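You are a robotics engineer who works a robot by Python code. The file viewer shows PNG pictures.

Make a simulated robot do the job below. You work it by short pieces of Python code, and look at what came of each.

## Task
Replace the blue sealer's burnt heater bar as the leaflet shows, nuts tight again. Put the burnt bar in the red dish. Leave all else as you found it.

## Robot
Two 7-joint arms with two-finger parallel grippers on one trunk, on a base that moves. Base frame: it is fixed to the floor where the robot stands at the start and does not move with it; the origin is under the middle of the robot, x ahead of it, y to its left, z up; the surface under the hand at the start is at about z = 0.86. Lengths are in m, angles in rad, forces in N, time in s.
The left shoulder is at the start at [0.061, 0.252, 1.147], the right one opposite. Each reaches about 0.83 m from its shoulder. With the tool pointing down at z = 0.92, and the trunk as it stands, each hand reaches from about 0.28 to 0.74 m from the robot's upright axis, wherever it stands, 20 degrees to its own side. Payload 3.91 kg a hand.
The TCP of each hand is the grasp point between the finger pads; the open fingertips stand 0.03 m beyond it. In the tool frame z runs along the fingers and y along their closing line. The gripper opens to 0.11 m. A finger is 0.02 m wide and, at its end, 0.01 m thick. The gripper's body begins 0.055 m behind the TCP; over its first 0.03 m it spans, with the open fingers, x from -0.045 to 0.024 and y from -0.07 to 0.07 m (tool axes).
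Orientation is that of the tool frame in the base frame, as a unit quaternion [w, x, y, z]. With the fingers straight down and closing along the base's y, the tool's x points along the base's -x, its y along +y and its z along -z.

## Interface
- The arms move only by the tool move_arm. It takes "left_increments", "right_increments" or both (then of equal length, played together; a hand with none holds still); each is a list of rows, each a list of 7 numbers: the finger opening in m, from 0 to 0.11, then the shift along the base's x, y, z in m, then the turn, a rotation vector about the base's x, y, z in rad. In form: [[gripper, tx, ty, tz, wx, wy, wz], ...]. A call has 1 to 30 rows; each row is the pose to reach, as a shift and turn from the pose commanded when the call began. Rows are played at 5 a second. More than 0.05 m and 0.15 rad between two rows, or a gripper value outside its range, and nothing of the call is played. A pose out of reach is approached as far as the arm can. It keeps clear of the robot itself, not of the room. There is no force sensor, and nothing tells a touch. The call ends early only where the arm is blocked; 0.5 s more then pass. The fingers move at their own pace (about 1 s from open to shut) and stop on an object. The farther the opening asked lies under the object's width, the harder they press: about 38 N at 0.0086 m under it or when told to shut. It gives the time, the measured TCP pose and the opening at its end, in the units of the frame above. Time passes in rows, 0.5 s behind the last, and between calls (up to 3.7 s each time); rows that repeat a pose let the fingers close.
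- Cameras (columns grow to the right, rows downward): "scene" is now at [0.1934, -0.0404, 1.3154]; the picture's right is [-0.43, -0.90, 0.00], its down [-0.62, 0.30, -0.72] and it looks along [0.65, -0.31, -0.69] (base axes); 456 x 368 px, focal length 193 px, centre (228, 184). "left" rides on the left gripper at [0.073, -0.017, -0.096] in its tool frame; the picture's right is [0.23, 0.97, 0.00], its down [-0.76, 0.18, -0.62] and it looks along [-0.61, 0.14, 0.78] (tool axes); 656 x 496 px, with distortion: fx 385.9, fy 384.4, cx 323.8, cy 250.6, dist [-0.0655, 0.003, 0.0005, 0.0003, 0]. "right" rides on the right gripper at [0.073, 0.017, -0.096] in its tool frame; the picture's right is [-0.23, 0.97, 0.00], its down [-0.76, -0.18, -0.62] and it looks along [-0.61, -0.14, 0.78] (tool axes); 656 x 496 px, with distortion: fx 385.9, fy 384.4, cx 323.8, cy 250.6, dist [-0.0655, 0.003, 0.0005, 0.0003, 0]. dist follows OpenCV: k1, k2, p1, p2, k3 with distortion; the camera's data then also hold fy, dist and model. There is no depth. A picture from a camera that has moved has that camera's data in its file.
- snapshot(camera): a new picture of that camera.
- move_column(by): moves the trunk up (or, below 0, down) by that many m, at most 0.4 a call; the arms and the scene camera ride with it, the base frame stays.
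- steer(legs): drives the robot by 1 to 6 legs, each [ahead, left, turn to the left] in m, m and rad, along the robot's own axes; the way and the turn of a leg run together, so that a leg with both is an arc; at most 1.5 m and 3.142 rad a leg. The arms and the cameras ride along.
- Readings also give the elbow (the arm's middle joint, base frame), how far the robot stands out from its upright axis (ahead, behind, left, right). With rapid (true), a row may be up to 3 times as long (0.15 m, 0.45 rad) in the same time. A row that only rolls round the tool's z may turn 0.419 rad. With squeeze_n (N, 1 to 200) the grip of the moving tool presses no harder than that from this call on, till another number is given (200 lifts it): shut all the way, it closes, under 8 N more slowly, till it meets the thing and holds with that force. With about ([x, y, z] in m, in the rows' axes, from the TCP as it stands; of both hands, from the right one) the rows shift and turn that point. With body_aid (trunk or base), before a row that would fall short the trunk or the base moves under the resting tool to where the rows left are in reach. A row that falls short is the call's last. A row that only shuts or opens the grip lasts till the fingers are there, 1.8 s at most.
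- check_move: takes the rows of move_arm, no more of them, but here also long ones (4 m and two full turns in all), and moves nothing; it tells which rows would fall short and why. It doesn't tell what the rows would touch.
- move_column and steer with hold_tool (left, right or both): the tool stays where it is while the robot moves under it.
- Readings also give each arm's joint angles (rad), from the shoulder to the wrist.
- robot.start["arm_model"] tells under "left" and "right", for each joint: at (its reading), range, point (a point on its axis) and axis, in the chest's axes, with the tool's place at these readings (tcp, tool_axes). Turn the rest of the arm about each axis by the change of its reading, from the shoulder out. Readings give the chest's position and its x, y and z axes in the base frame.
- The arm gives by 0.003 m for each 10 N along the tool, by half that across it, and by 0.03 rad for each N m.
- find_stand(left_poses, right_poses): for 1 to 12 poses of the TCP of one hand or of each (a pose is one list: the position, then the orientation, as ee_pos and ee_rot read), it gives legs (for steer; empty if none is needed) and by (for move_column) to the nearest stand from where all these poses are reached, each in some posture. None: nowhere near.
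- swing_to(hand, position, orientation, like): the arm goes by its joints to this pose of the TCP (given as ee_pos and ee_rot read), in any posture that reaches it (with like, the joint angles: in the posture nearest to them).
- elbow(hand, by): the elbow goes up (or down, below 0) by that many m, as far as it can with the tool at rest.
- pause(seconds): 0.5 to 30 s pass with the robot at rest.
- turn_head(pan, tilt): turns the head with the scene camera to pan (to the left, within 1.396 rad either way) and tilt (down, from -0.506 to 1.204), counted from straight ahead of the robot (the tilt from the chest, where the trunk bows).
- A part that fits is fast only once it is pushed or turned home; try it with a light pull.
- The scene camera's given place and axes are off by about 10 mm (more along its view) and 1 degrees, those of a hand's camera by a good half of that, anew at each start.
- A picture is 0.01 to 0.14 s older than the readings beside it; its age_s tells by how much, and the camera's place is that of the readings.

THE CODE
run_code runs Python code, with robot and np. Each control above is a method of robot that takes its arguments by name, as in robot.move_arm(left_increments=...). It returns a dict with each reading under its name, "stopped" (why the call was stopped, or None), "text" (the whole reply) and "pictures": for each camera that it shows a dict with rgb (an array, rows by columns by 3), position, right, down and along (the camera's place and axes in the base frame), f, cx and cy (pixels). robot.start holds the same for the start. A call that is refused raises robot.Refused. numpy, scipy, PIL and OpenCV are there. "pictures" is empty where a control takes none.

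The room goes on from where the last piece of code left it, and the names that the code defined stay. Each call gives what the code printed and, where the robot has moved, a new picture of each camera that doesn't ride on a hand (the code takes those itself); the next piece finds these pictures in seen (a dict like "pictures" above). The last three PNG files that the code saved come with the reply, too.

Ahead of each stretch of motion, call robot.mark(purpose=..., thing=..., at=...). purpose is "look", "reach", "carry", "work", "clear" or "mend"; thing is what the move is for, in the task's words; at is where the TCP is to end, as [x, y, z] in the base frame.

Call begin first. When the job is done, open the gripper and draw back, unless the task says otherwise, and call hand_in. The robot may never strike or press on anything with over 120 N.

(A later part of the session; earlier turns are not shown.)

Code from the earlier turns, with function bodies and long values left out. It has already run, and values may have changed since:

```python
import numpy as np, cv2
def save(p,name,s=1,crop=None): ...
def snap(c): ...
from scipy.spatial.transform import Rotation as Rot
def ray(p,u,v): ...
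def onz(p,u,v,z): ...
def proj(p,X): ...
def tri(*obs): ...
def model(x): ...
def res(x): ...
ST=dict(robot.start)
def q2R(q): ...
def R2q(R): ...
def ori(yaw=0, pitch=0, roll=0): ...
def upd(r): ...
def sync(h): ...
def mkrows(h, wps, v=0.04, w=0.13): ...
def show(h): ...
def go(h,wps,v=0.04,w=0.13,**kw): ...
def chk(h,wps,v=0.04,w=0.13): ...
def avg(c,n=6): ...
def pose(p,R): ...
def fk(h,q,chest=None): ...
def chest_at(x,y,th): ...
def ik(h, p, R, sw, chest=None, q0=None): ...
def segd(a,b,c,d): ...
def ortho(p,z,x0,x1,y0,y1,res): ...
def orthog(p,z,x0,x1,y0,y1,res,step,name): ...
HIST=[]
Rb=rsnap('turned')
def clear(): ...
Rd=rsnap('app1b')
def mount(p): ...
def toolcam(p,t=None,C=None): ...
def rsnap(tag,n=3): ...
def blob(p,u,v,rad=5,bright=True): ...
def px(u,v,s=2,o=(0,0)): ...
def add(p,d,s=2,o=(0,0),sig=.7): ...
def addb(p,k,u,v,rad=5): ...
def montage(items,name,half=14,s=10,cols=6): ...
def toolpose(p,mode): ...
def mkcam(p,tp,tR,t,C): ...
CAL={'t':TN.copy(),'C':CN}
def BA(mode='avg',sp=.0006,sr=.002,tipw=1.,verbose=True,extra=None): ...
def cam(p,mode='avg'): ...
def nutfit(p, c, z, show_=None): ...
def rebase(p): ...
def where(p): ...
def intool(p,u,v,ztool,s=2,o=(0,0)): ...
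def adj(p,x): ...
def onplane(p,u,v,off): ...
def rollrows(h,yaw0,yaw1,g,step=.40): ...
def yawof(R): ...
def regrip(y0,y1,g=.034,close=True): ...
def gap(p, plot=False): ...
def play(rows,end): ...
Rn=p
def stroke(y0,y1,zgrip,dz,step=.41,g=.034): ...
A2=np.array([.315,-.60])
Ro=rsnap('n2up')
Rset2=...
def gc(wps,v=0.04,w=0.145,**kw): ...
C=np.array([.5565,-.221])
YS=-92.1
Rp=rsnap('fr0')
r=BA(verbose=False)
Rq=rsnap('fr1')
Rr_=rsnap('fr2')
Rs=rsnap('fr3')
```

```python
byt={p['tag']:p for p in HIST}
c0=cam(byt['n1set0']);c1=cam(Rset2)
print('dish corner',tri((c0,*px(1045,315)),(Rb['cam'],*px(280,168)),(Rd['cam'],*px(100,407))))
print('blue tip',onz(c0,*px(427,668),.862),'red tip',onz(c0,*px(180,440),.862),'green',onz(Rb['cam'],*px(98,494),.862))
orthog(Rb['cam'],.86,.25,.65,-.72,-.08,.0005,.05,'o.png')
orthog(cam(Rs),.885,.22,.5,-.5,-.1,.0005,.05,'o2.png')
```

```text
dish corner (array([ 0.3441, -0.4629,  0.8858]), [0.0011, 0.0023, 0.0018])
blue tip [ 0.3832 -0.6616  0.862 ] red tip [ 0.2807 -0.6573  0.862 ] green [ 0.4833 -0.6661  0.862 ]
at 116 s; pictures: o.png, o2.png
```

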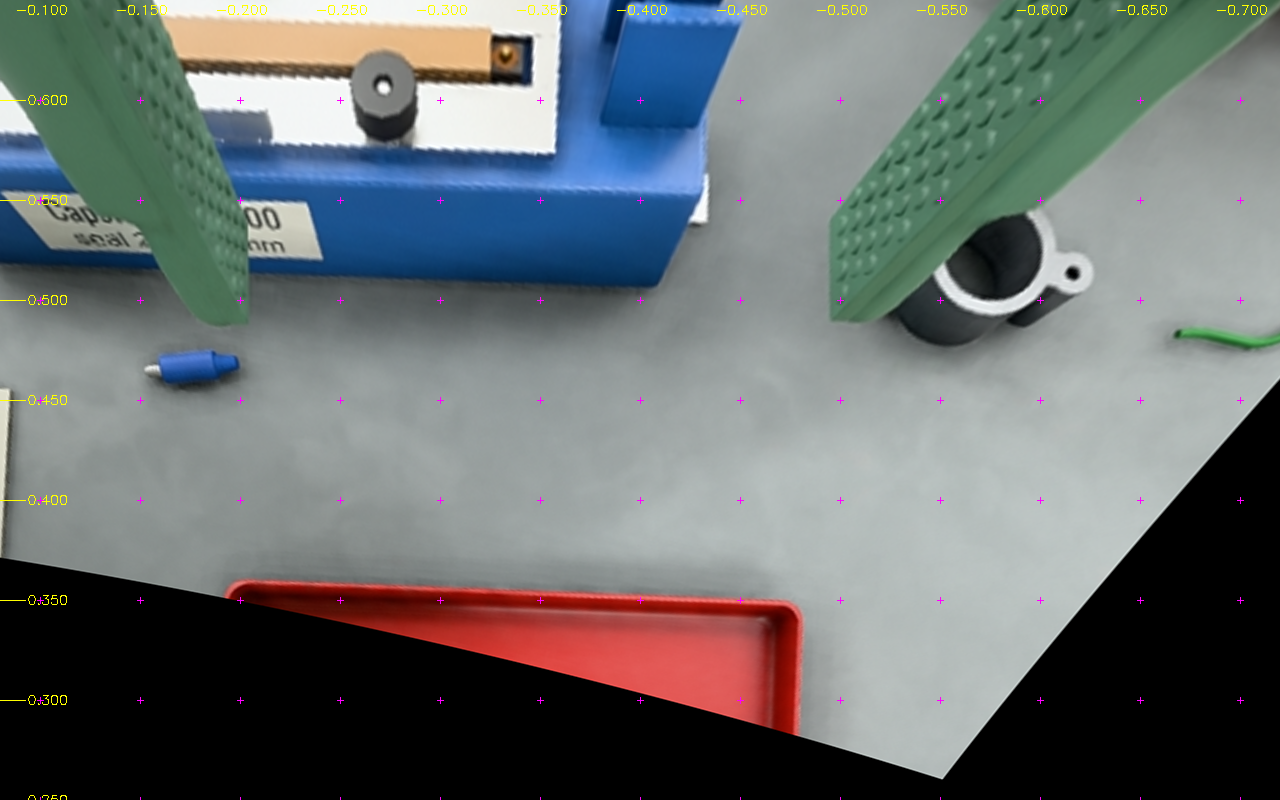

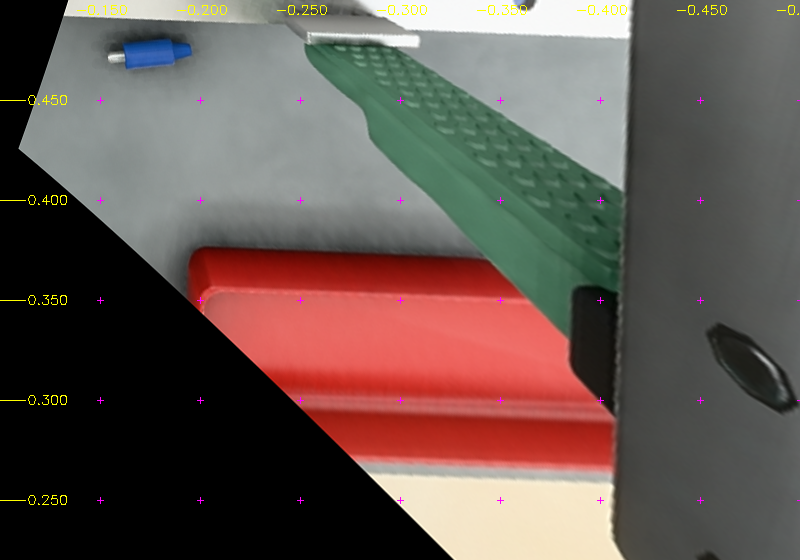

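```python
B1=np.array([.41,-.515])
robot.mark(purpose='carry',thing='clamp frame',at=[*B1,.894])
gc([([.45,-.24,.995],None,None),([.415,-.33,.985],None,None),([*B1,.94],None,None),([*B1,.903],None,None,.02),([*B1,.894],None,None,.005)])
Rt=rsnap('frset0');where(Rt)
gc([(None,None,.088)])
Ru=rsnap('frset');where(Ru);save(Ru,'r.png',2);save(Rt,'r0.png',1)
```

```text
right t 118.8 pos [0.4091, -0.5161, 0.8941] cmd [ 0.41  -0.515  0.894] rot err [ 0.0014 -0.0014 -0.0001] open 0.0712 elbow [0.179, -0.4997, 1.2878] q [1.19, 2.264, -1.536, 1.97, 1.88, -0.815, 1.665] stopped None
forearm-lever axis dist 0.181 swivel 45 shoulder [ 0.1691 -0.1972  1.148 ]
frset0 tcp [ 0.4088 -0.5162  0.8942] minus cmd [-0.0012 -0.0012  0.0002] rot [ 0.001  -0.0011  0.0015] open 0.0712
right t 119.3 pos [0.4106, -0.5139, 0.8936] cmd [ 0.41  -0.515  0.894] rot err [ 0.0014 -0.0014 -0.0001] open 0.0883 elbow [0.1791, -0.4983, 1.2873] q [1.189, 2.26, -1.536, 1.97, 1.878, -0.813, 1.669] stopped None
forearm-lever axis dist 0.180 swivel 45 shoulder [ 0.1694 -0.1973  1.148 ]
frset tcp [ 0.4104 -0.5146  0.8931] minus cmd [ 0.0004  0.0004 -0.0009] rot [ 0.0004 -0.0014  0.0013] open 0.0883
at 119 s; pictures: scene, r.png, r0.png
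```

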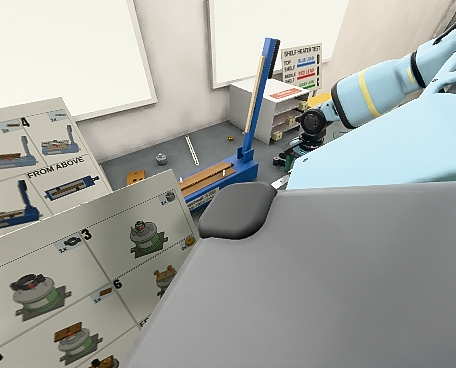

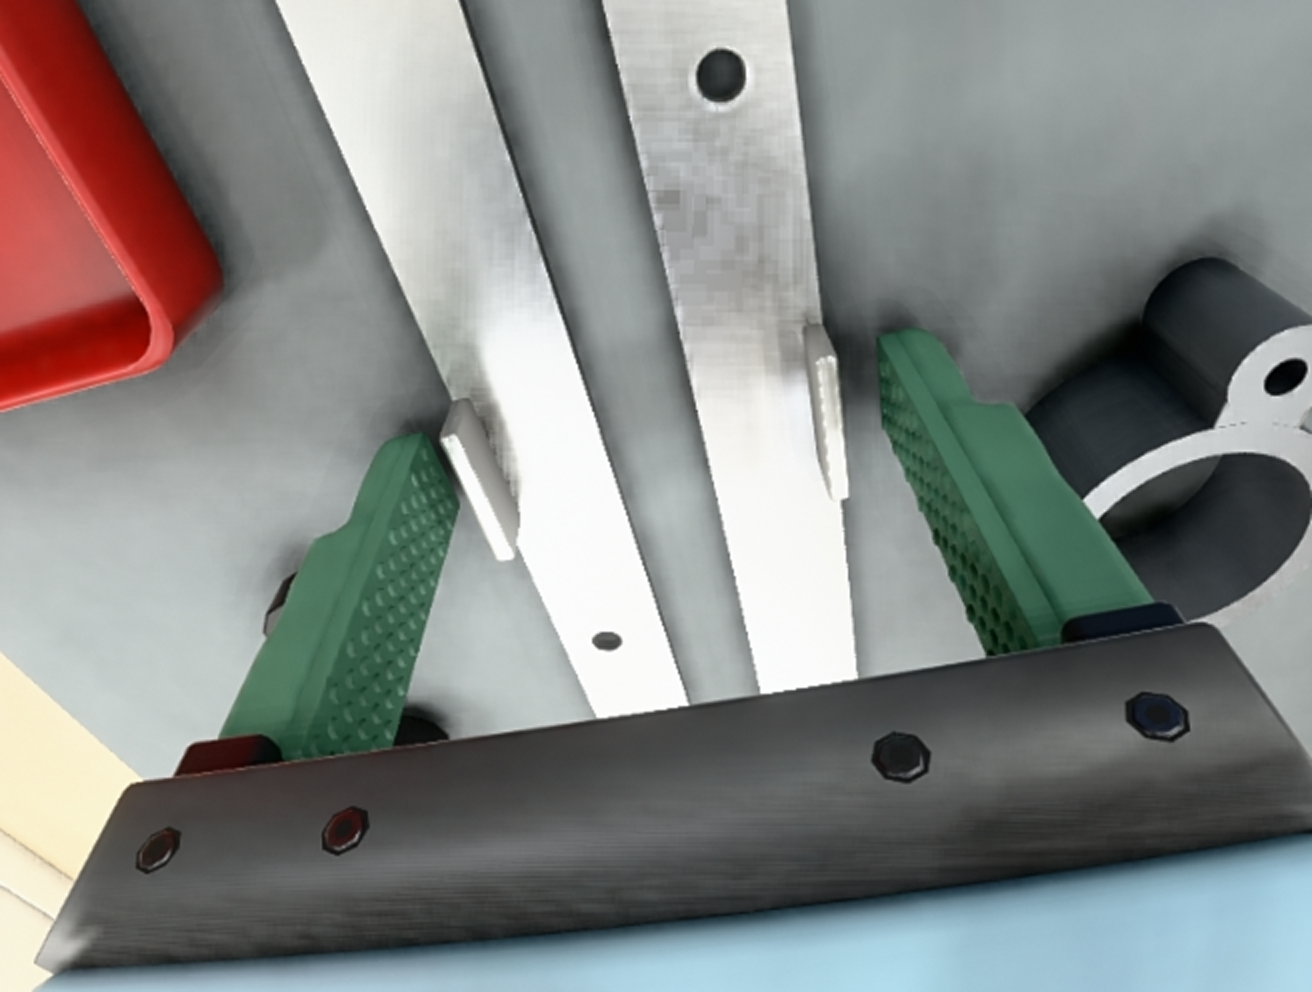

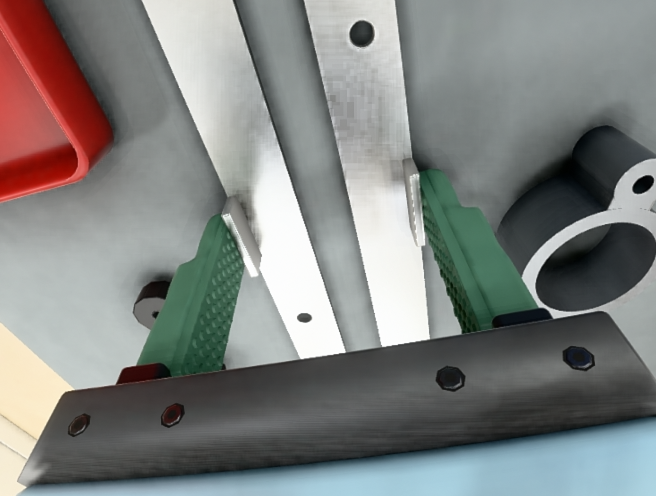

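```python
robot.mark(purpose='reach',thing='brown cover strip',at=[*C,.995])
gc([([*B1,.93],None,None,.02),([.42,-.40,.98],None,.07),([.47,-.27,1.0],None,.05),([*C,.995],None,.034)])
Rv=rsnap('cv0');where(Rv);save(Rv,'r.png',2)
```

```text
right t 122.4 pos [0.5566, -0.2213, 0.9945] cmd [ 0.5565 -0.221   0.995 ] rot err [-0.0029 -0.0028 -0.0001] open 0.0343 elbow [0.357, -0.4415, 1.2688] q [0.211, 1.979, 0.096, 2.023, 1.866, -1.264, 2.548] stopped None
forearm-lever axis dist 0.101 swivel 66 shoulder [ 0.1679 -0.1975  1.1468]
cv0 tcp [ 0.5564 -0.2216  0.9944] minus cmd [-0.0001 -0.0006 -0.0006] rot [-0.0035 -0.0015 -0.0005] open 0.0343
at 122 s; pictures: scene, r.png
```

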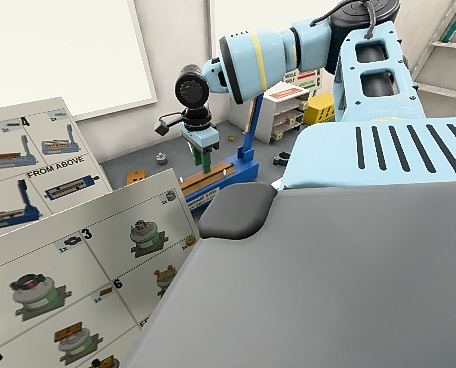

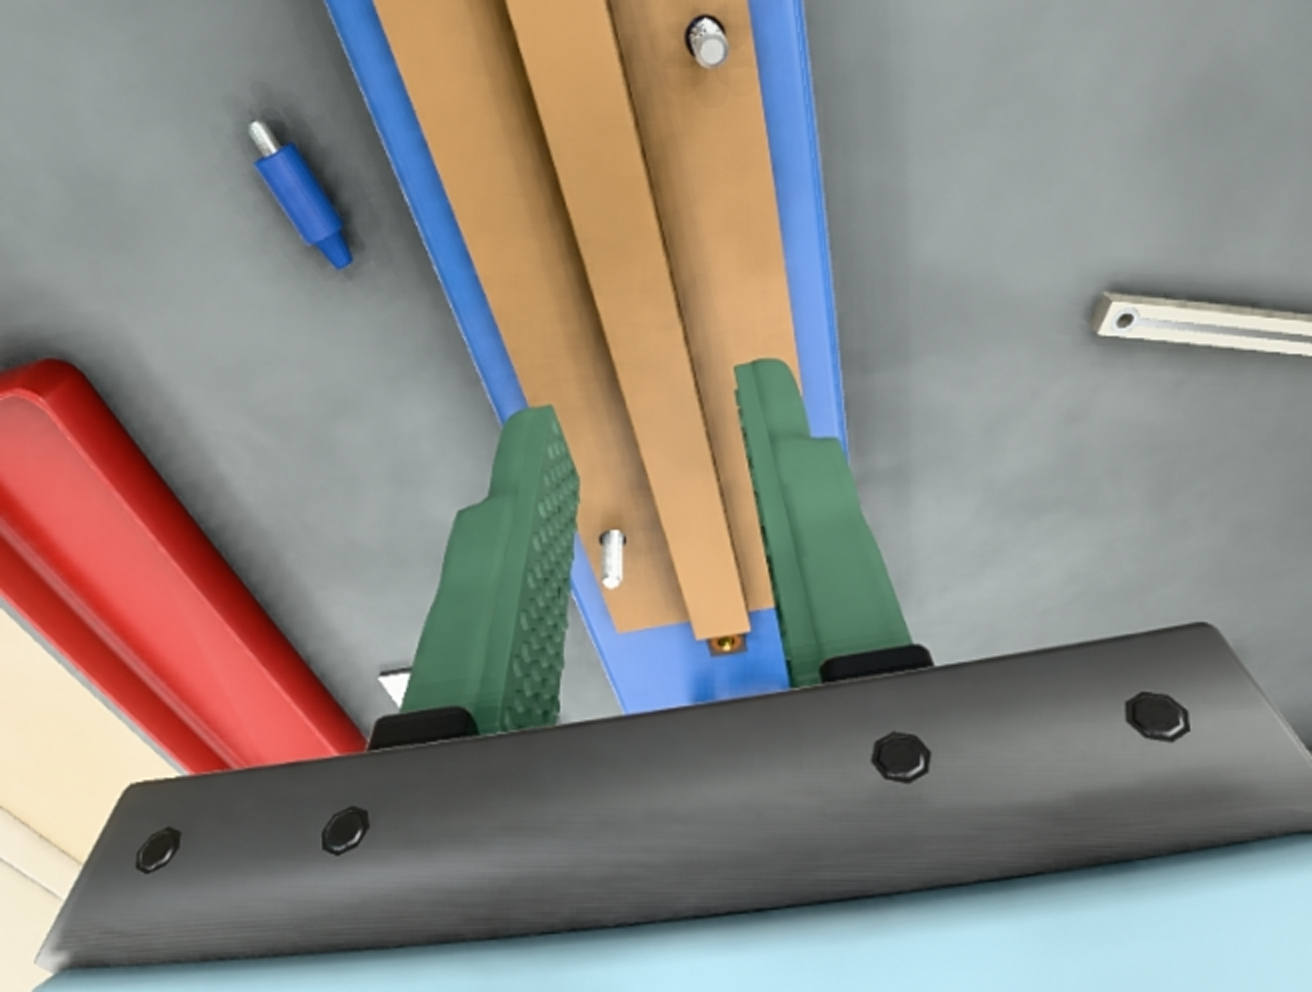

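```python
add(Rv,{'plug':(344,266),'nbh':(1125,319),'s2':(711,50),'s1':(611,581),'rg2':(749,631)})
add(Rq,{'plug':(307,309),'nbh':(1179,370),'s2':(732,84),'s1':(606,671)})
r=BA(verbose=False);P=CAL['P'];print(P)
ea=np.array([np.sin(np.radians(2.1)),np.cos(np.radians(2.1)),0]);eb=np.array([ea[1],-ea[0],0]);C3=np.r_[(P['s1']+P['s2'])[:2]/2,0]
def loc(X): X=np.array(X)-C3;return np.array([X@eb,X@ea,X[2]])
cv=Rv['cam']
print('ridge corners',loc(onz(cv,*px(695,641),.9348)),loc(onz(cv,*px(749,631),.9348)),'studs',loc(P['s1']),loc(P['s2']))
for z in(.924,.926,.928): print(z,loc(onz(cv,*px(616,633),z)),loc(onz(cv,*px(689,622),z)),loc(onz(cv,*px(613,539),z)))
save(Rv,'r.png',10,(270,240,410,350))
```

```text
avg cost 59.0 mount [ 0.0099  0.0007 -0.0044 -0.0022  0.005   0.0074  0.0002  0.0004  0.001 ] sd [0.0005 0.0003 0.0007 0.002  0.0015 0.0018]
{'f1': array([ 0.5158, -0.3459,  0.9312]), 'f2': array([ 0.5875, -0.349 ,  0.9306]), 'f3': array([ 0.5249, -0.0931,  0.931 ]), 'f4': array([ 0.5971, -0.0954,  0.9298]), 'foot': array([ 0.4542, -0.0863,  0.8628]), 'nbh': array([ 0.7013, -0.2846,  0.8672]), 'pinR': array([ 0.5518, -0.3264,  0.9337]), 'plug': array([ 0.4657, -0.2002,  0.8667]), 'rg2': array([ 0.5605, -0.3209,  0.9349]), 'rg3': array([ 0.5524, -0.1206,  0.9348]), 's1': array([ 0.5292, -0.2799,  0.9443]), 's2': array([ 0.5835, -0.1621,  0.9445])}
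ridge corners [-0.0093 -0.1005  0.9348] [ 0.0078 -0.1     0.9348] studs [-0.025  -0.0599  0.9443] [0.025  0.0599 0.9445]
0.924 [-0.0356 -0.1026  0.924 ] [-0.0112 -0.1032  0.924 ] [-0.0257 -0.0623  0.924 ]
0.926 [-0.035  -0.1004  0.926 ] [-0.0109 -0.101   0.926 ] [-0.0252 -0.0606  0.926 ]
0.928 [-0.0343 -0.0983  0.928 ] [-0.0105 -0.0989  0.928 ] [-0.0247 -0.0589  0.928 ]
at 122 s; pictures: r.png
```

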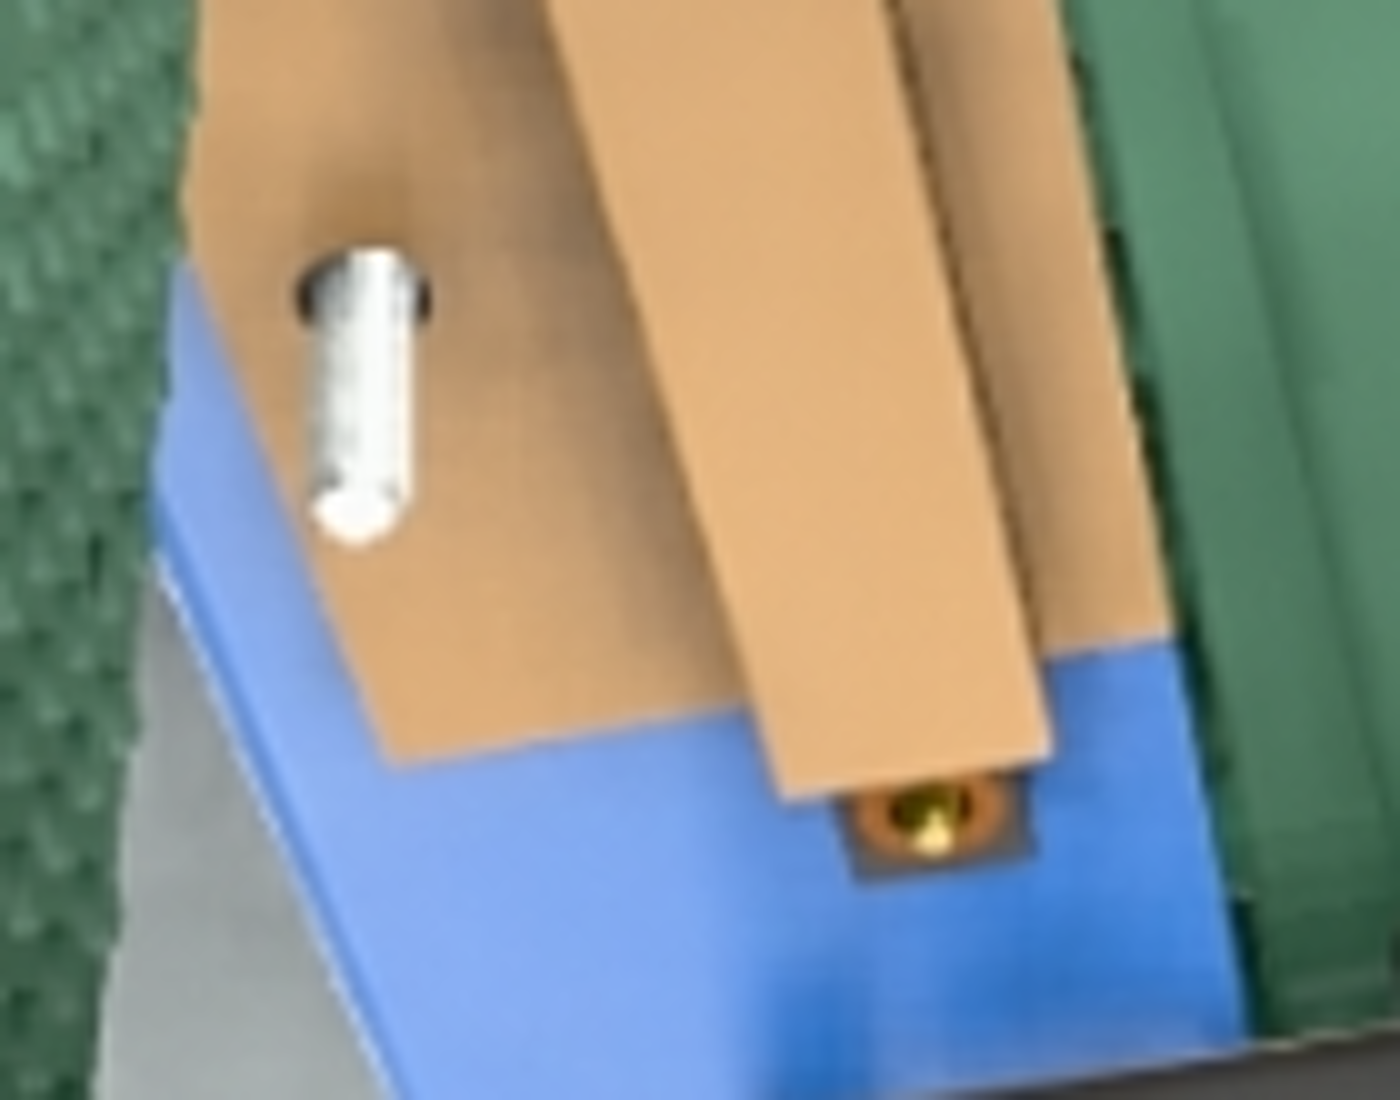

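```python
C=C3[:2].copy();Cc=C+[-.0003,0]
robot.mark(purpose='reach',thing='brown cover strip',at=[*Cc,.958])
gc([([*Cc,.968],None,.028,.015),([*Cc,.958],None,.028,.005)])
Rw=rsnap('cv1');where(Rw)
robot.mark(purpose='carry',thing='brown cover strip',at=[*Cc,.992])
gc([(None,None,0.)],squeeze_n=22)
Rx=rsnap('cv2');where(Rx)
if .012<ST['right_opening']<.02:
    gc([([*Cc,.964],None,None,.003),([*Cc,.979],None,None,.005),([*Cc,.992],None,None,.013)])
Ry=rsnap('cv3');where(Ry);save(Ry,'r.png',2);save(Rx,'r0.png',2)
```

```text
right t 123.5 pos [0.5564, -0.2196, 0.9574] cmd [ 0.5561 -0.221   0.958 ] rot err [-0.0001 -0.0028 -0.0001] open 0.0283 elbow [0.3706, -0.4388, 1.2615] q [0.119, 1.963, 0.091, 2.033, 1.799, -1.178, 2.574] stopped None
forearm-lever axis dist 0.095 swivel 64 shoulder [ 0.168  -0.1978  1.1468]
cv1 tcp [ 0.5559 -0.2199  0.9578] minus cmd [-0.0002  0.0011 -0.0002] rot [ 0.0001 -0.0026  0.0003] open 0.0283
right t 124.8 pos [0.5561, -0.2196, 0.9575] cmd [ 0.5561 -0.221   0.958 ] rot err [-0.0001 -0.0057 -0.0001] open 0.0169 elbow [0.3704, -0.4392, 1.2587] q [0.122, 1.962, 0.089, 2.035, 1.798, -1.178, 2.576] stopped None
forearm-lever axis dist 0.095 swivel 64 shoulder [ 0.1679 -0.1978  1.1468]
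cv2 tcp [ 0.5556 -0.2199  0.9579] minus cmd [-0.0004  0.0011 -0.0001] rot [ 0.0004 -0.0048  0.0003] open 0.0169
right t 126.5 pos [0.5557, -0.2208, 0.9914] cmd [ 0.5561 -0.221   0.992 ] rot err [-0.0001 -0.0057 -0.0001] open 0.0169 elbow [0.3598, -0.4432, 1.2709] q [0.211, 1.976, 0.091, 2.03, 1.857, -1.253, 2.555] stopped None
forearm-lever axis dist 0.101 swivel 66 shoulder [ 0.1679 -0.1978  1.1468]
cv3 tcp [ 0.5554 -0.221   0.9918] minus cmd [-0.0007 -0.     -0.0002] rot [-0.0008 -0.0049 -0.0003] open 0.0169
at 126 s; pictures: scene, r.png, r0.png
```

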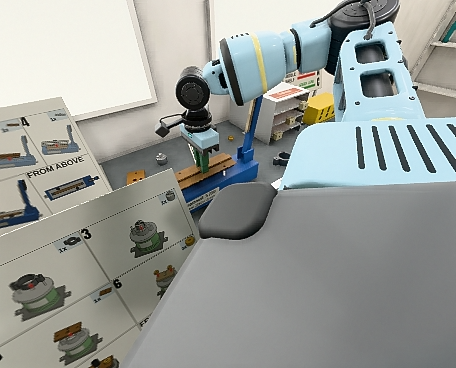

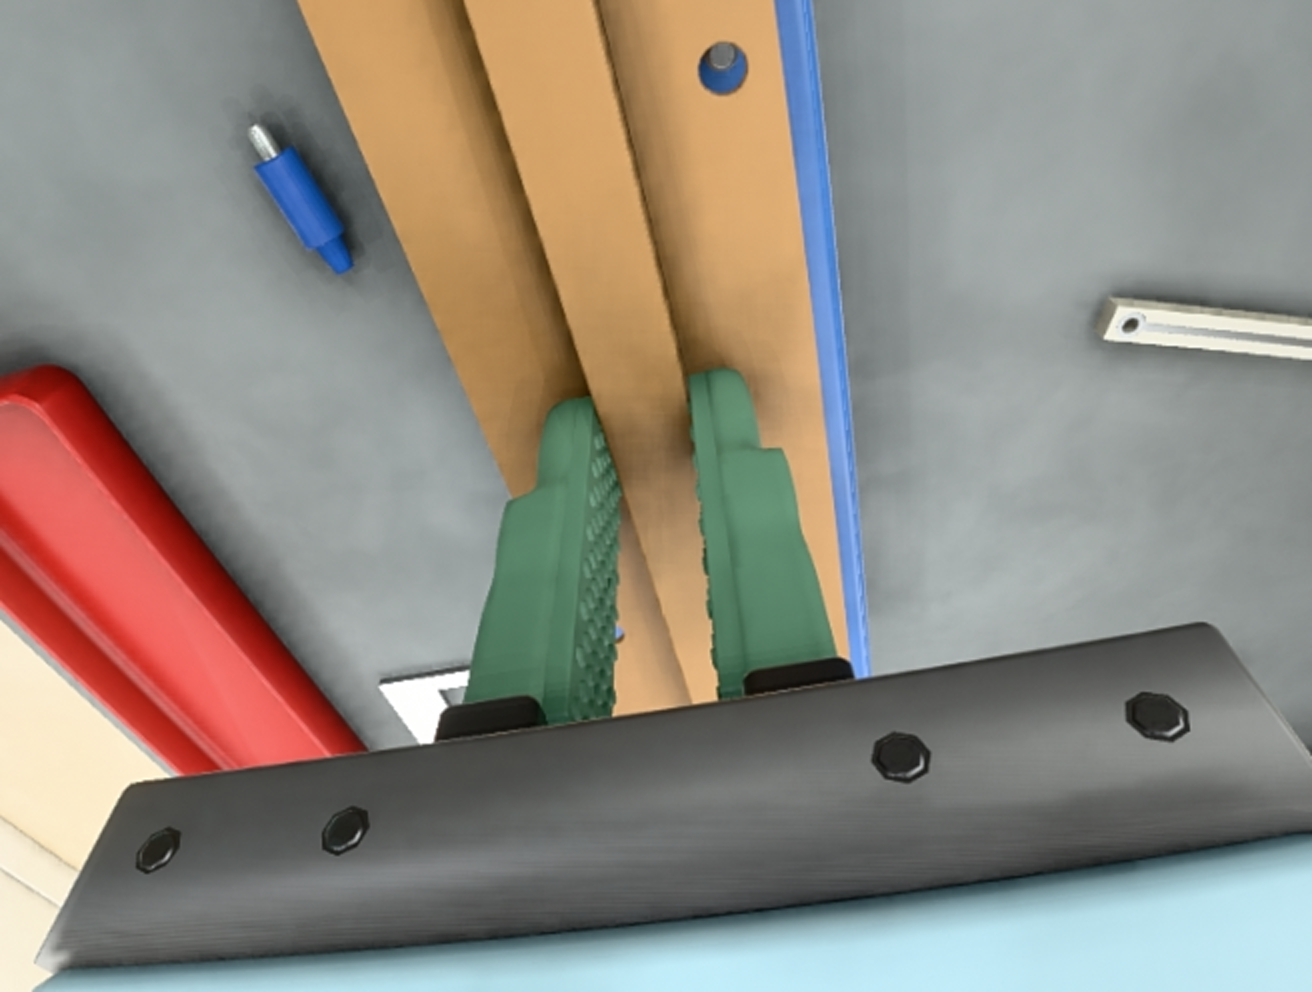

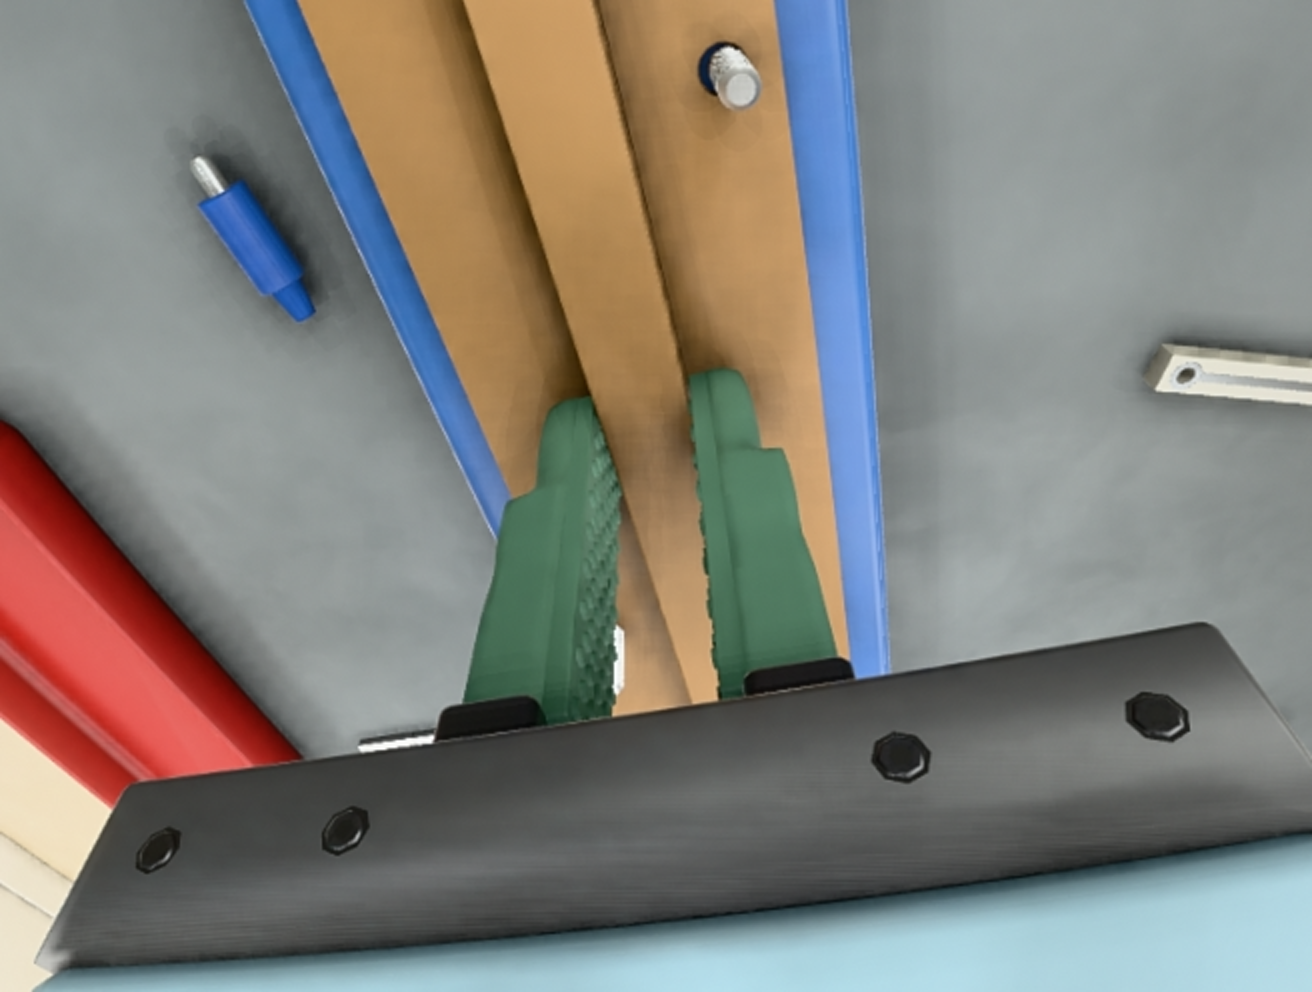

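```python
B2=np.array([.41,-.272])
robot.mark(purpose='carry',thing='brown cover strip',at=[*B2,.8925])
gc([([.45,-.245,.99],None,None),([.415,-.27,.955],None,None,.03),([*B2,.902],None,None,.025),([*B2,.8925],None,None,.005)])
Rz0=rsnap('cvset0');where(Rz0)
gc([(None,None,.03)])
Rz=rsnap('cvset');where(Rz);save(Rz,'r0.png',2)
robot.mark(purpose='reach',thing='burnt heater bar',at=[*C,1.0])
gc([([*B2,.925],None,None,.02),([.44,-.26,.985],None,None),([*C,1.0],None,.034)])
Ba=rsnap('bar0');where(Ba);save(Ba,'r.png',2)
```

```text
right t 128.7 pos [0.4084, -0.2727, 0.894] cmd [ 0.41   -0.272   0.8925] rot err [-0.0001 -0.0028 -0.0001] open 0.0169 elbow [0.2885, -0.4817, 1.2798] q [0.74, 2.032, -0.86, 2.496, 1.421, -0.904, 2.786] stopped None
forearm-lever axis dist 0.168 swivel 53 shoulder [ 0.1675 -0.198   1.1497]
cvset0 tcp [ 0.4091 -0.273   0.8938] minus cmd [-0.0009 -0.001   0.0013] rot [-0.0008 -0.0035  0.0001] open 0.0169
right t 129.3 pos [0.4097, -0.2735, 0.892] cmd [ 0.41   -0.272   0.8925] rot err [-0.0001 -0.0028 -0.0001] open 0.0299 elbow [0.2884, -0.4819, 1.276] q [0.738, 2.03, -0.862, 2.496, 1.419, -0.904, 2.787] stopped None
forearm-lever axis dist 0.167 swivel 53 shoulder [ 0.1679 -0.198   1.1495]
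cvset tcp [ 0.4094 -0.2729  0.8922] minus cmd [-0.0006 -0.0009 -0.0003] rot [-0.0004 -0.0031  0.0002] open 0.0299
right t 131.4 pos [0.5577, -0.2217, 0.9987] cmd [ 0.5564 -0.221   1.    ] rot err [-0.0057  0.0001 -0.0001] open 0.034 elbow [0.3577, -0.4444, 1.2632] q [0.209, 1.951, 0.131, 2.019, 1.855, -1.306, 2.555] stopped None
forearm-lever axis dist 0.099 swivel 69 shoulder [ 0.1683 -0.1979  1.1466]
bar0 tcp [ 0.5576 -0.2215  0.9985] minus cmd [ 0.0013 -0.0005 -0.0015] rot [-0.0048 -0.0004  0.0018] open 0.034
at 131 s; pictures: scene, r0.png, r.png
```

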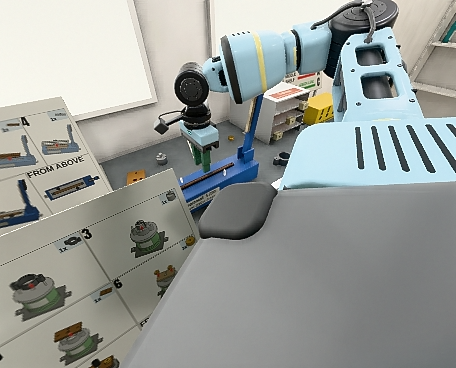

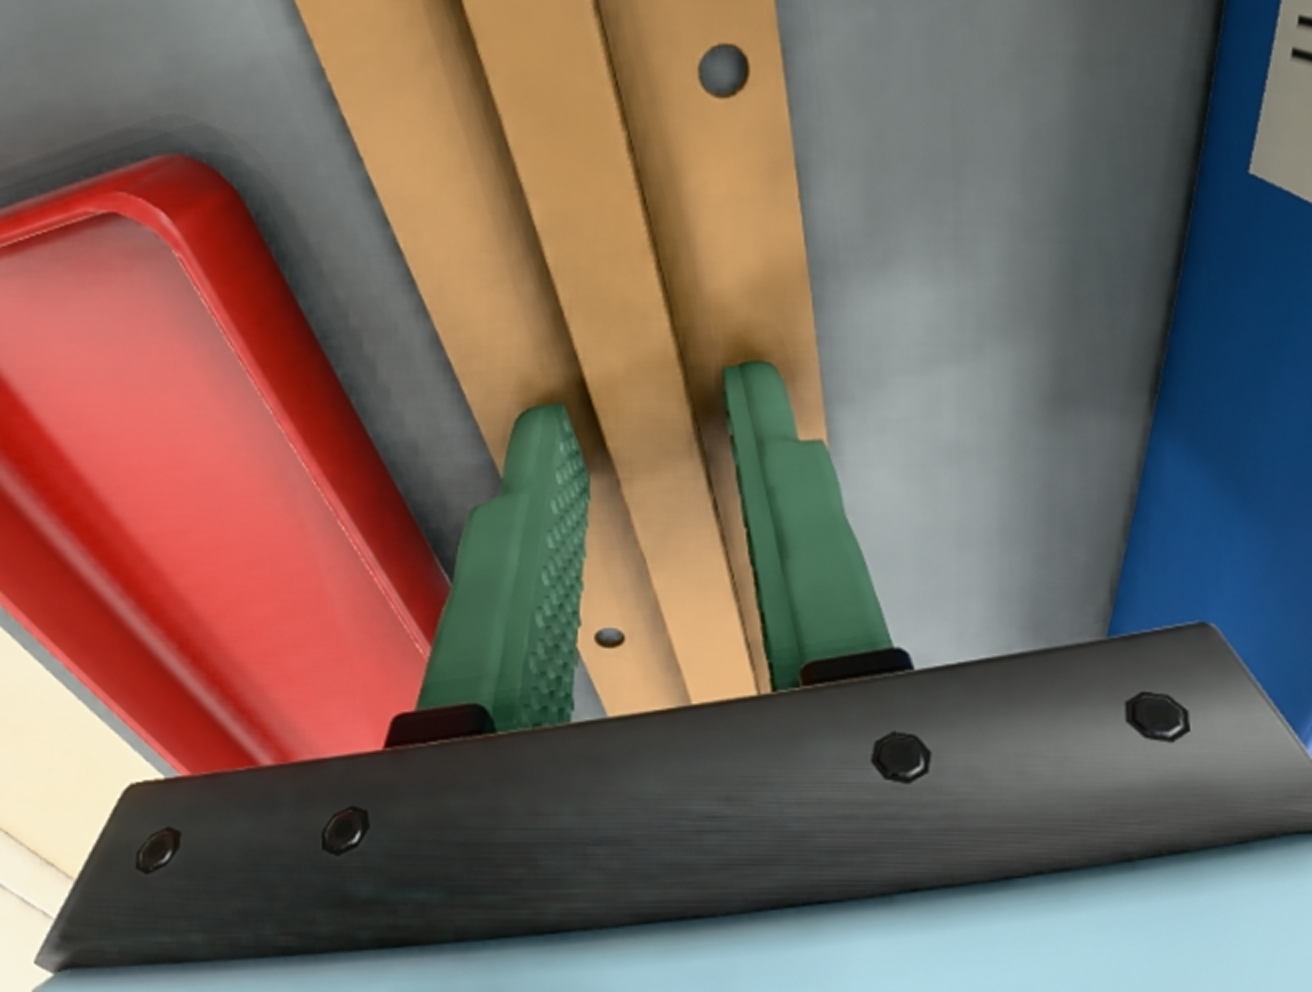

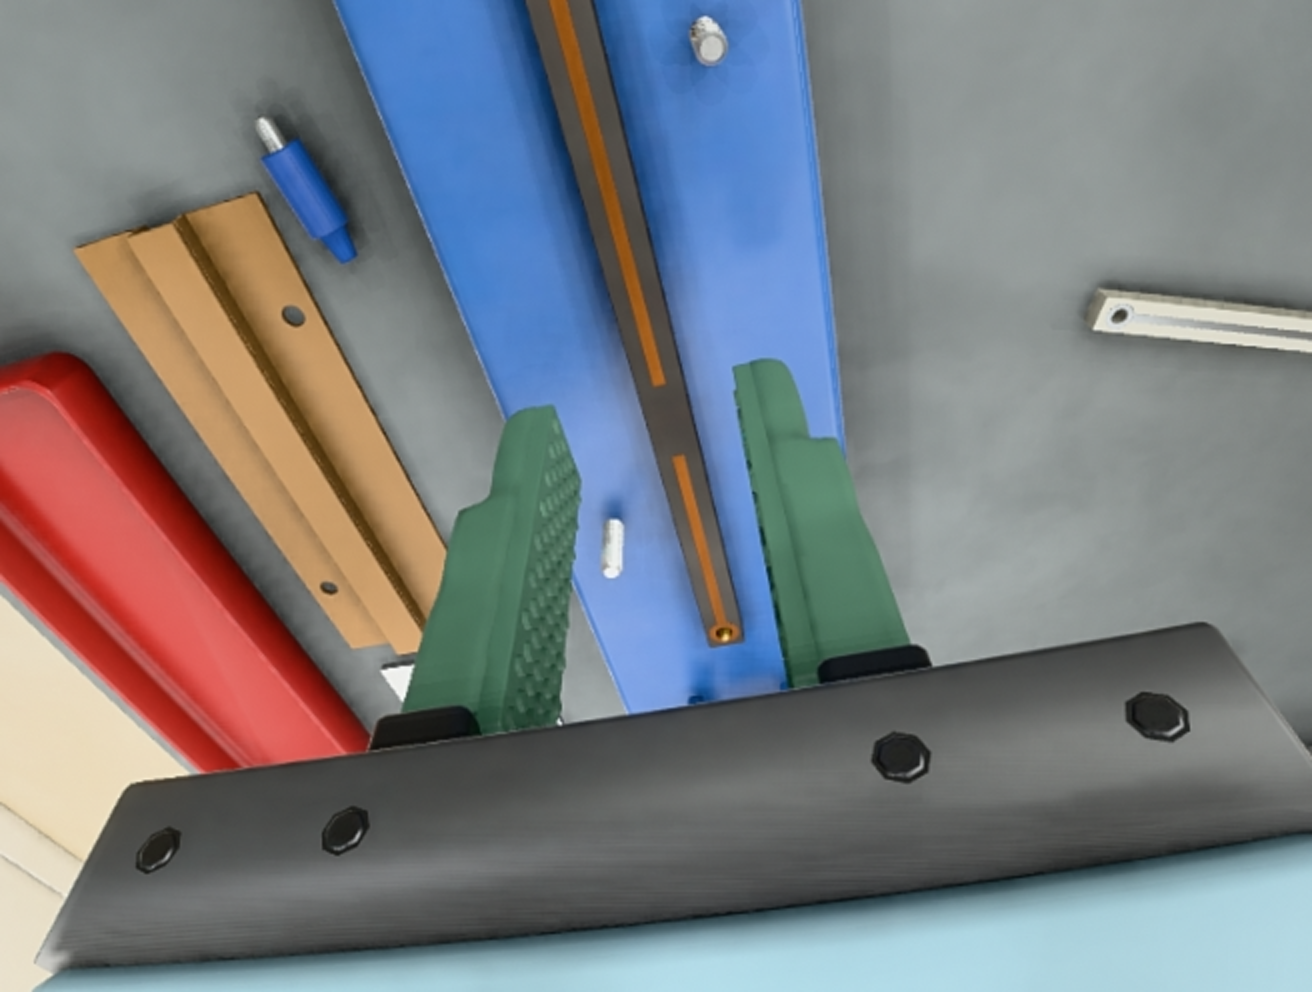

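```python
add(Ba,{'plug':(348,260),'nbh':(1120,315),'s2':(711,49),'s1':(612,572)})
r=BA(verbose=False)
cb=Ba['cam']
for z in(.931,.933): print([loc(onz(cb,*px(u,v),z)) for u,v in[(710,646),(744,641),(527,0),(594,0),(659,385),(679,457)]])
print('stud foot',[loc(onz(cb,*px(614,523),z)) for z in(.923,.925,.927)])
def glob(b,a): return (C3+b*eb+a*ea)[:2]
G=glob(0,-.038)
robot.mark(purpose='reach',thing='burnt heater bar',at=[*G,.9568])
gc([([*G,.975],None,.023,.025),([*G,.964],None,.023,.012),([*G,.9568],None,.023,.004)])
Bb=rsnap('bar1');where(Bb);save(Bb,'r0.png',2)
```

```text
avg cost 60.8 mount [ 0.01    0.0007 -0.0044 -0.0023  0.0048  0.0075  0.0002  0.0004  0.001 ] sd [0.0005 0.0003 0.0007 0.0019 0.0015 0.0017]
[array([-0.0061, -0.113 ,  0.931 ]), array([ 0.0052, -0.1133,  0.931 ]), array([-0.0059,  0.074 ,  0.931 ]), array([0.0062, 0.071 , 0.931 ]), array([-0.0005, -0.0127,  0.931 ]), array([-0.0002, -0.0355,  0.931 ])]
[array([-0.0058, -0.1107,  0.933 ]), array([ 0.0054, -0.1109,  0.933 ]), array([-0.0056,  0.0741,  0.933 ]), array([0.0063, 0.0712, 0.933 ]), array([-0.0003, -0.0115,  0.933 ]), array([-0.    , -0.0341,  0.933 ])]
stud foot [array([-0.0249, -0.0603,  0.923 ]), array([-0.0244, -0.0587,  0.925 ]), array([-0.024 , -0.0571,  0.927 ])]
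right t 132.6 pos [0.5552, -0.2603, 0.9562] cmd [ 0.555  -0.259   0.9568] rot err [-0.0028  0.0029 -0.0001] open 0.023 elbow [0.3487, -0.4741, 1.2197] q [0.393, 1.813, -0.115, 2.019, 1.717, -1.316, 2.494] stopped None
forearm-lever axis dist 0.079 swivel 73 shoulder [ 0.1682 -0.1982  1.1466]
bar1 tcp [ 0.5547 -0.2601  0.9559] minus cmd [-0.0002 -0.0011 -0.0009] rot [-0.0025  0.0017  0.0014] open 0.023
at 133 s; pictures: scene, r0.png
```

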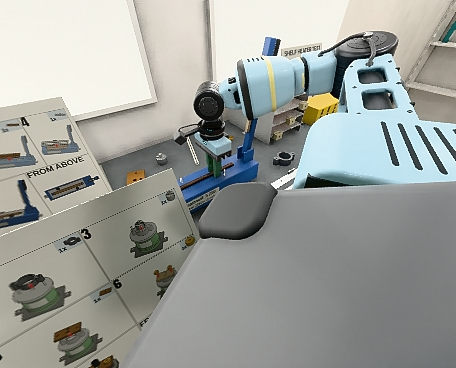

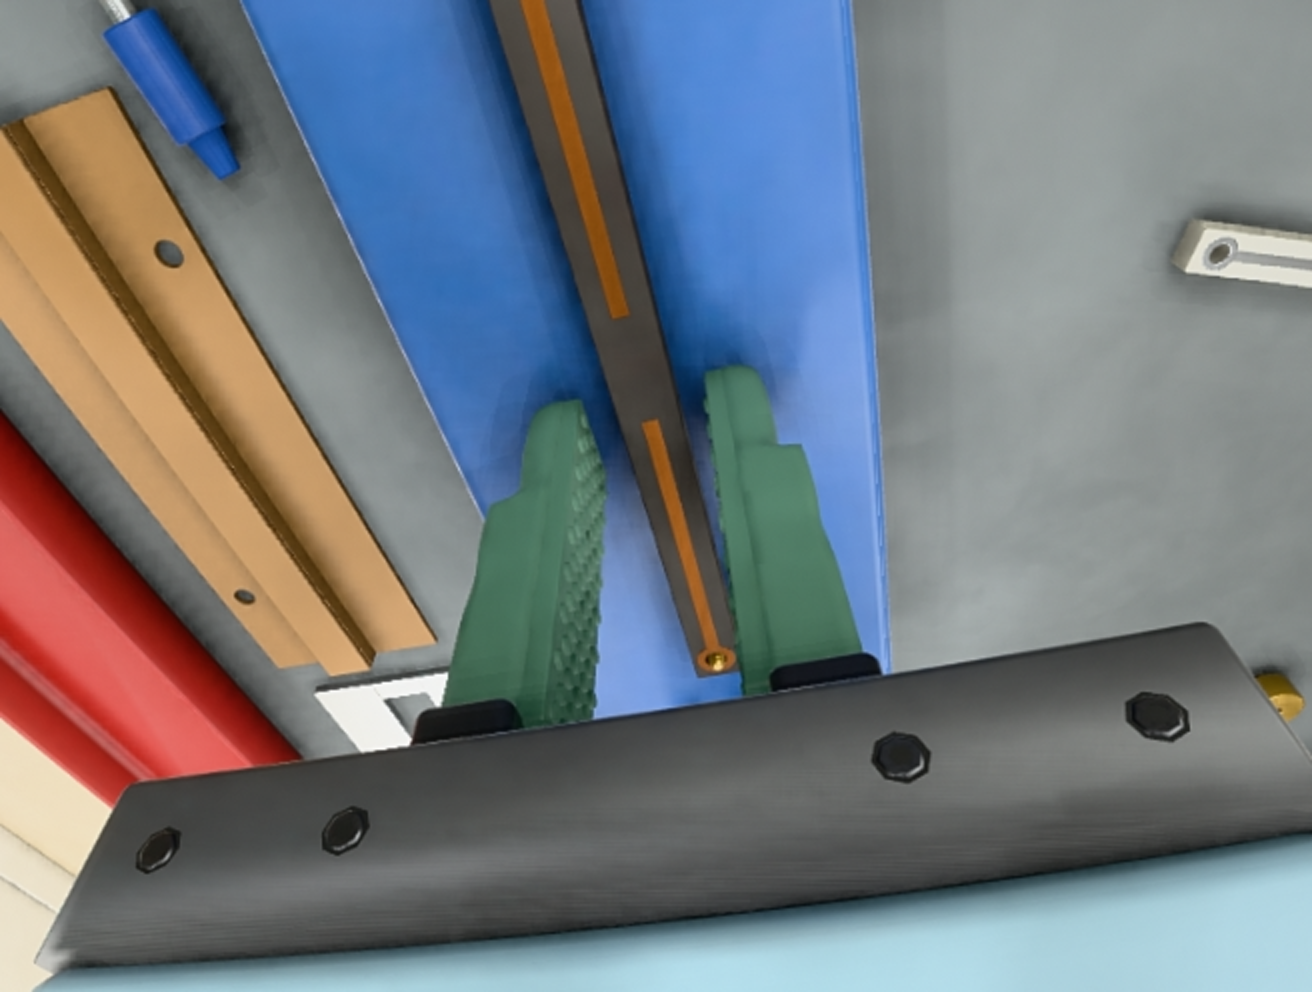

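```python
robot.mark(purpose='carry',thing='burnt heater bar',at=[*G,.99])
gc([(None,None,0.)],squeeze_n=30)
Bc=rsnap('bar2');where(Bc)
gc([([*G,.9628],None,None,.002),([*G,.972],None,None,.0046),([*G,.99],None,None,.01)])
Bd=rsnap('bar3');where(Bd);save(Bd,'r.png',2);save(Bc,'r0.png',1)
```

```text
right t 133.5 pos [0.5553, -0.2602, 0.9561] cmd [ 0.555  -0.259   0.9568] rot err [-0.0028  0.0001  0.0027] open 0.0107 elbow [0.3487, -0.4741, 1.2197] q [0.393, 1.812, -0.113, 2.019, 1.717, -1.314, 2.494] stopped None
forearm-lever axis dist 0.079 swivel 73 shoulder [ 0.1682 -0.1982  1.1466]
bar2 tcp [ 0.5549 -0.26    0.9558] minus cmd [-0.0001 -0.0011 -0.001 ] rot [-0.0024  0.      0.0029] open 0.0107
right t 135.3 pos [0.555, -0.2586, 0.9902] cmd [ 0.555 -0.259  0.99 ] rot err [-0.0028  0.0001  0.0027] open 0.0107 elbow [0.339, -0.4691, 1.2352] q [0.452, 1.852, -0.096, 2.012, 1.785, -1.37, 2.477] stopped None
forearm-lever axis dist 0.084 swivel 74 shoulder [ 0.1681 -0.1982  1.1466]
bar3 tcp [ 0.5552 -0.2588  0.9899] minus cmd [ 0.0002  0.0002 -0.0001] rot [-0.0021 -0.0007  0.0031] open 0.0107
at 135 s; pictures: scene, r.png, r0.png
```

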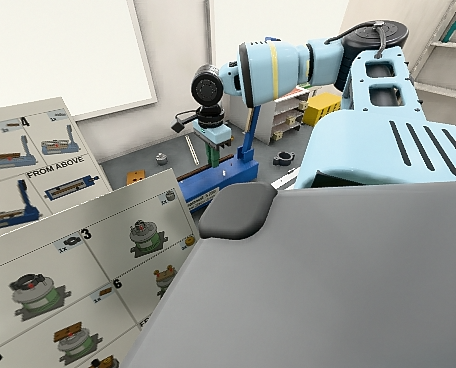

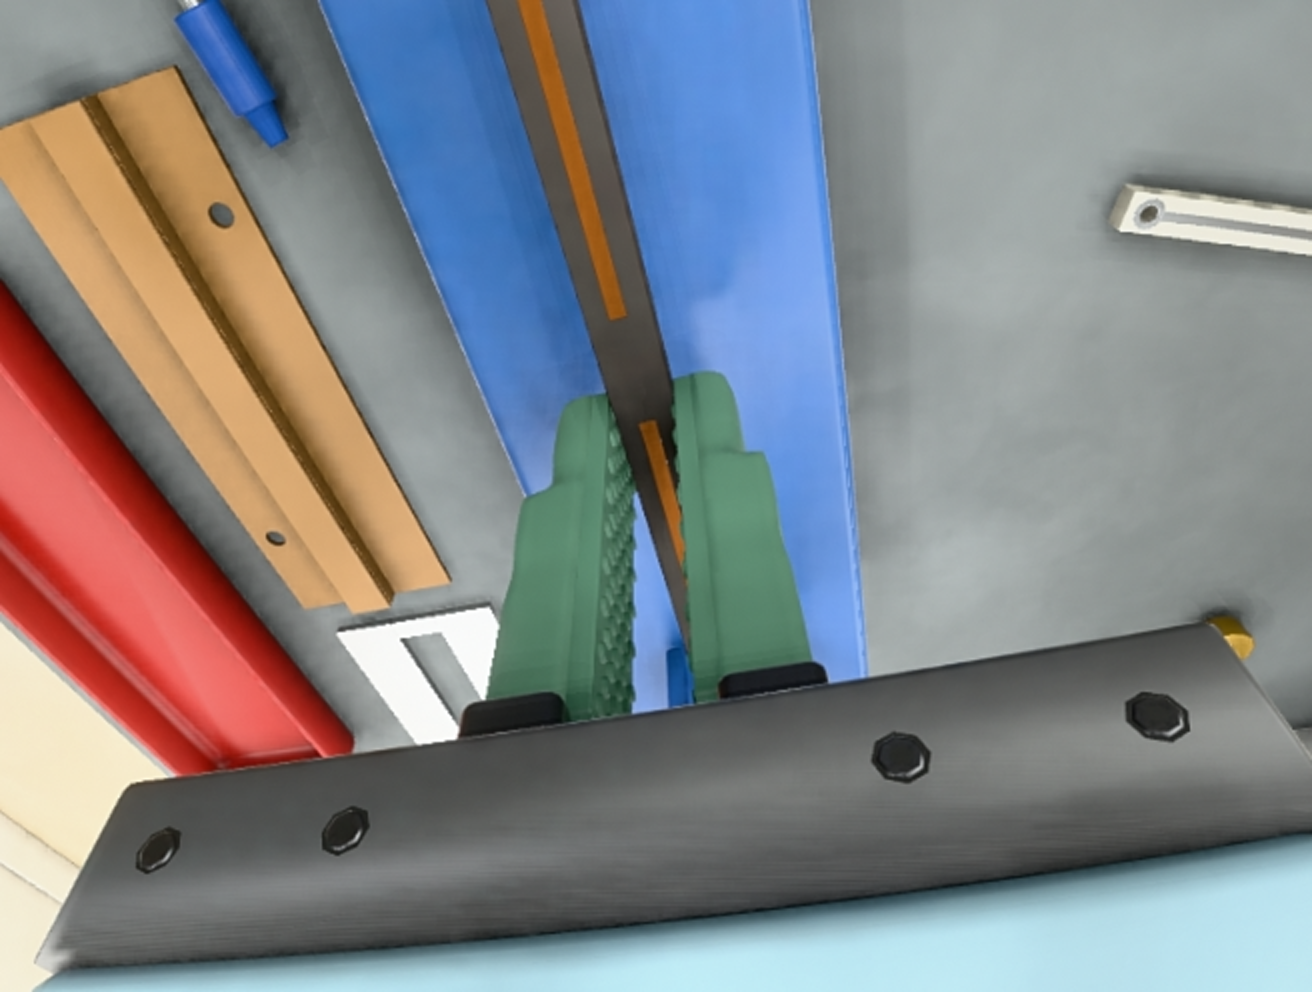

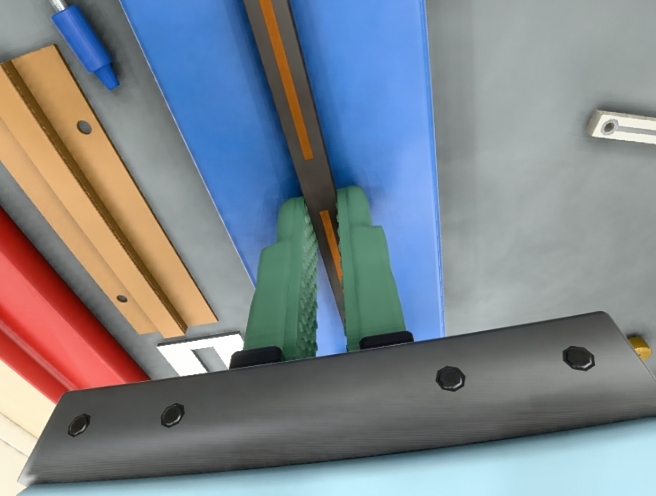

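```python
tl=lambda d:Rot.from_rotvec(ea*np.radians(d))*ori(YS)
D=np.array([.313,-.371])
w=[([.46,-.29,.99],tl(3),None),([.36,-.355,.97],tl(14),None),([*D,.935],tl(18),None,.03)]
chk('right',w+[([*D,.899],None,None)])
robot.mark(purpose='carry',thing='burnt heater bar',at=[*D,.899])
gc(w)
Be=rsnap('dish0');where(Be);save(Be,'r.png',2)
ce=cam(Be);orthog(ce,.8855,.24,.40,-.5,-.17,.0003,.02,'o.png')
```

```text
every row is in reach
right t 137.7 pos [0.3113, -0.3723, 0.9363] cmd [ 0.313 -0.371  0.935] rot err [ 0.0014 -0.0032  0.0006] open 0.0107 elbow [0.1771, -0.4698, 1.3386] q [1.028, 2.391, -1.288, 2.466, 1.894, -1.019, 2.07] stopped None
forearm-lever axis dist 0.171 swivel 43 shoulder [ 0.1683 -0.1982  1.1463]
dish0 tcp [ 0.311  -0.3728  0.936 ] minus cmd [-0.002  -0.0018  0.001 ] rot [ 0.0024 -0.0038  0.0006] open 0.0107
at 138 s; pictures: scene, r.png, o.png
```

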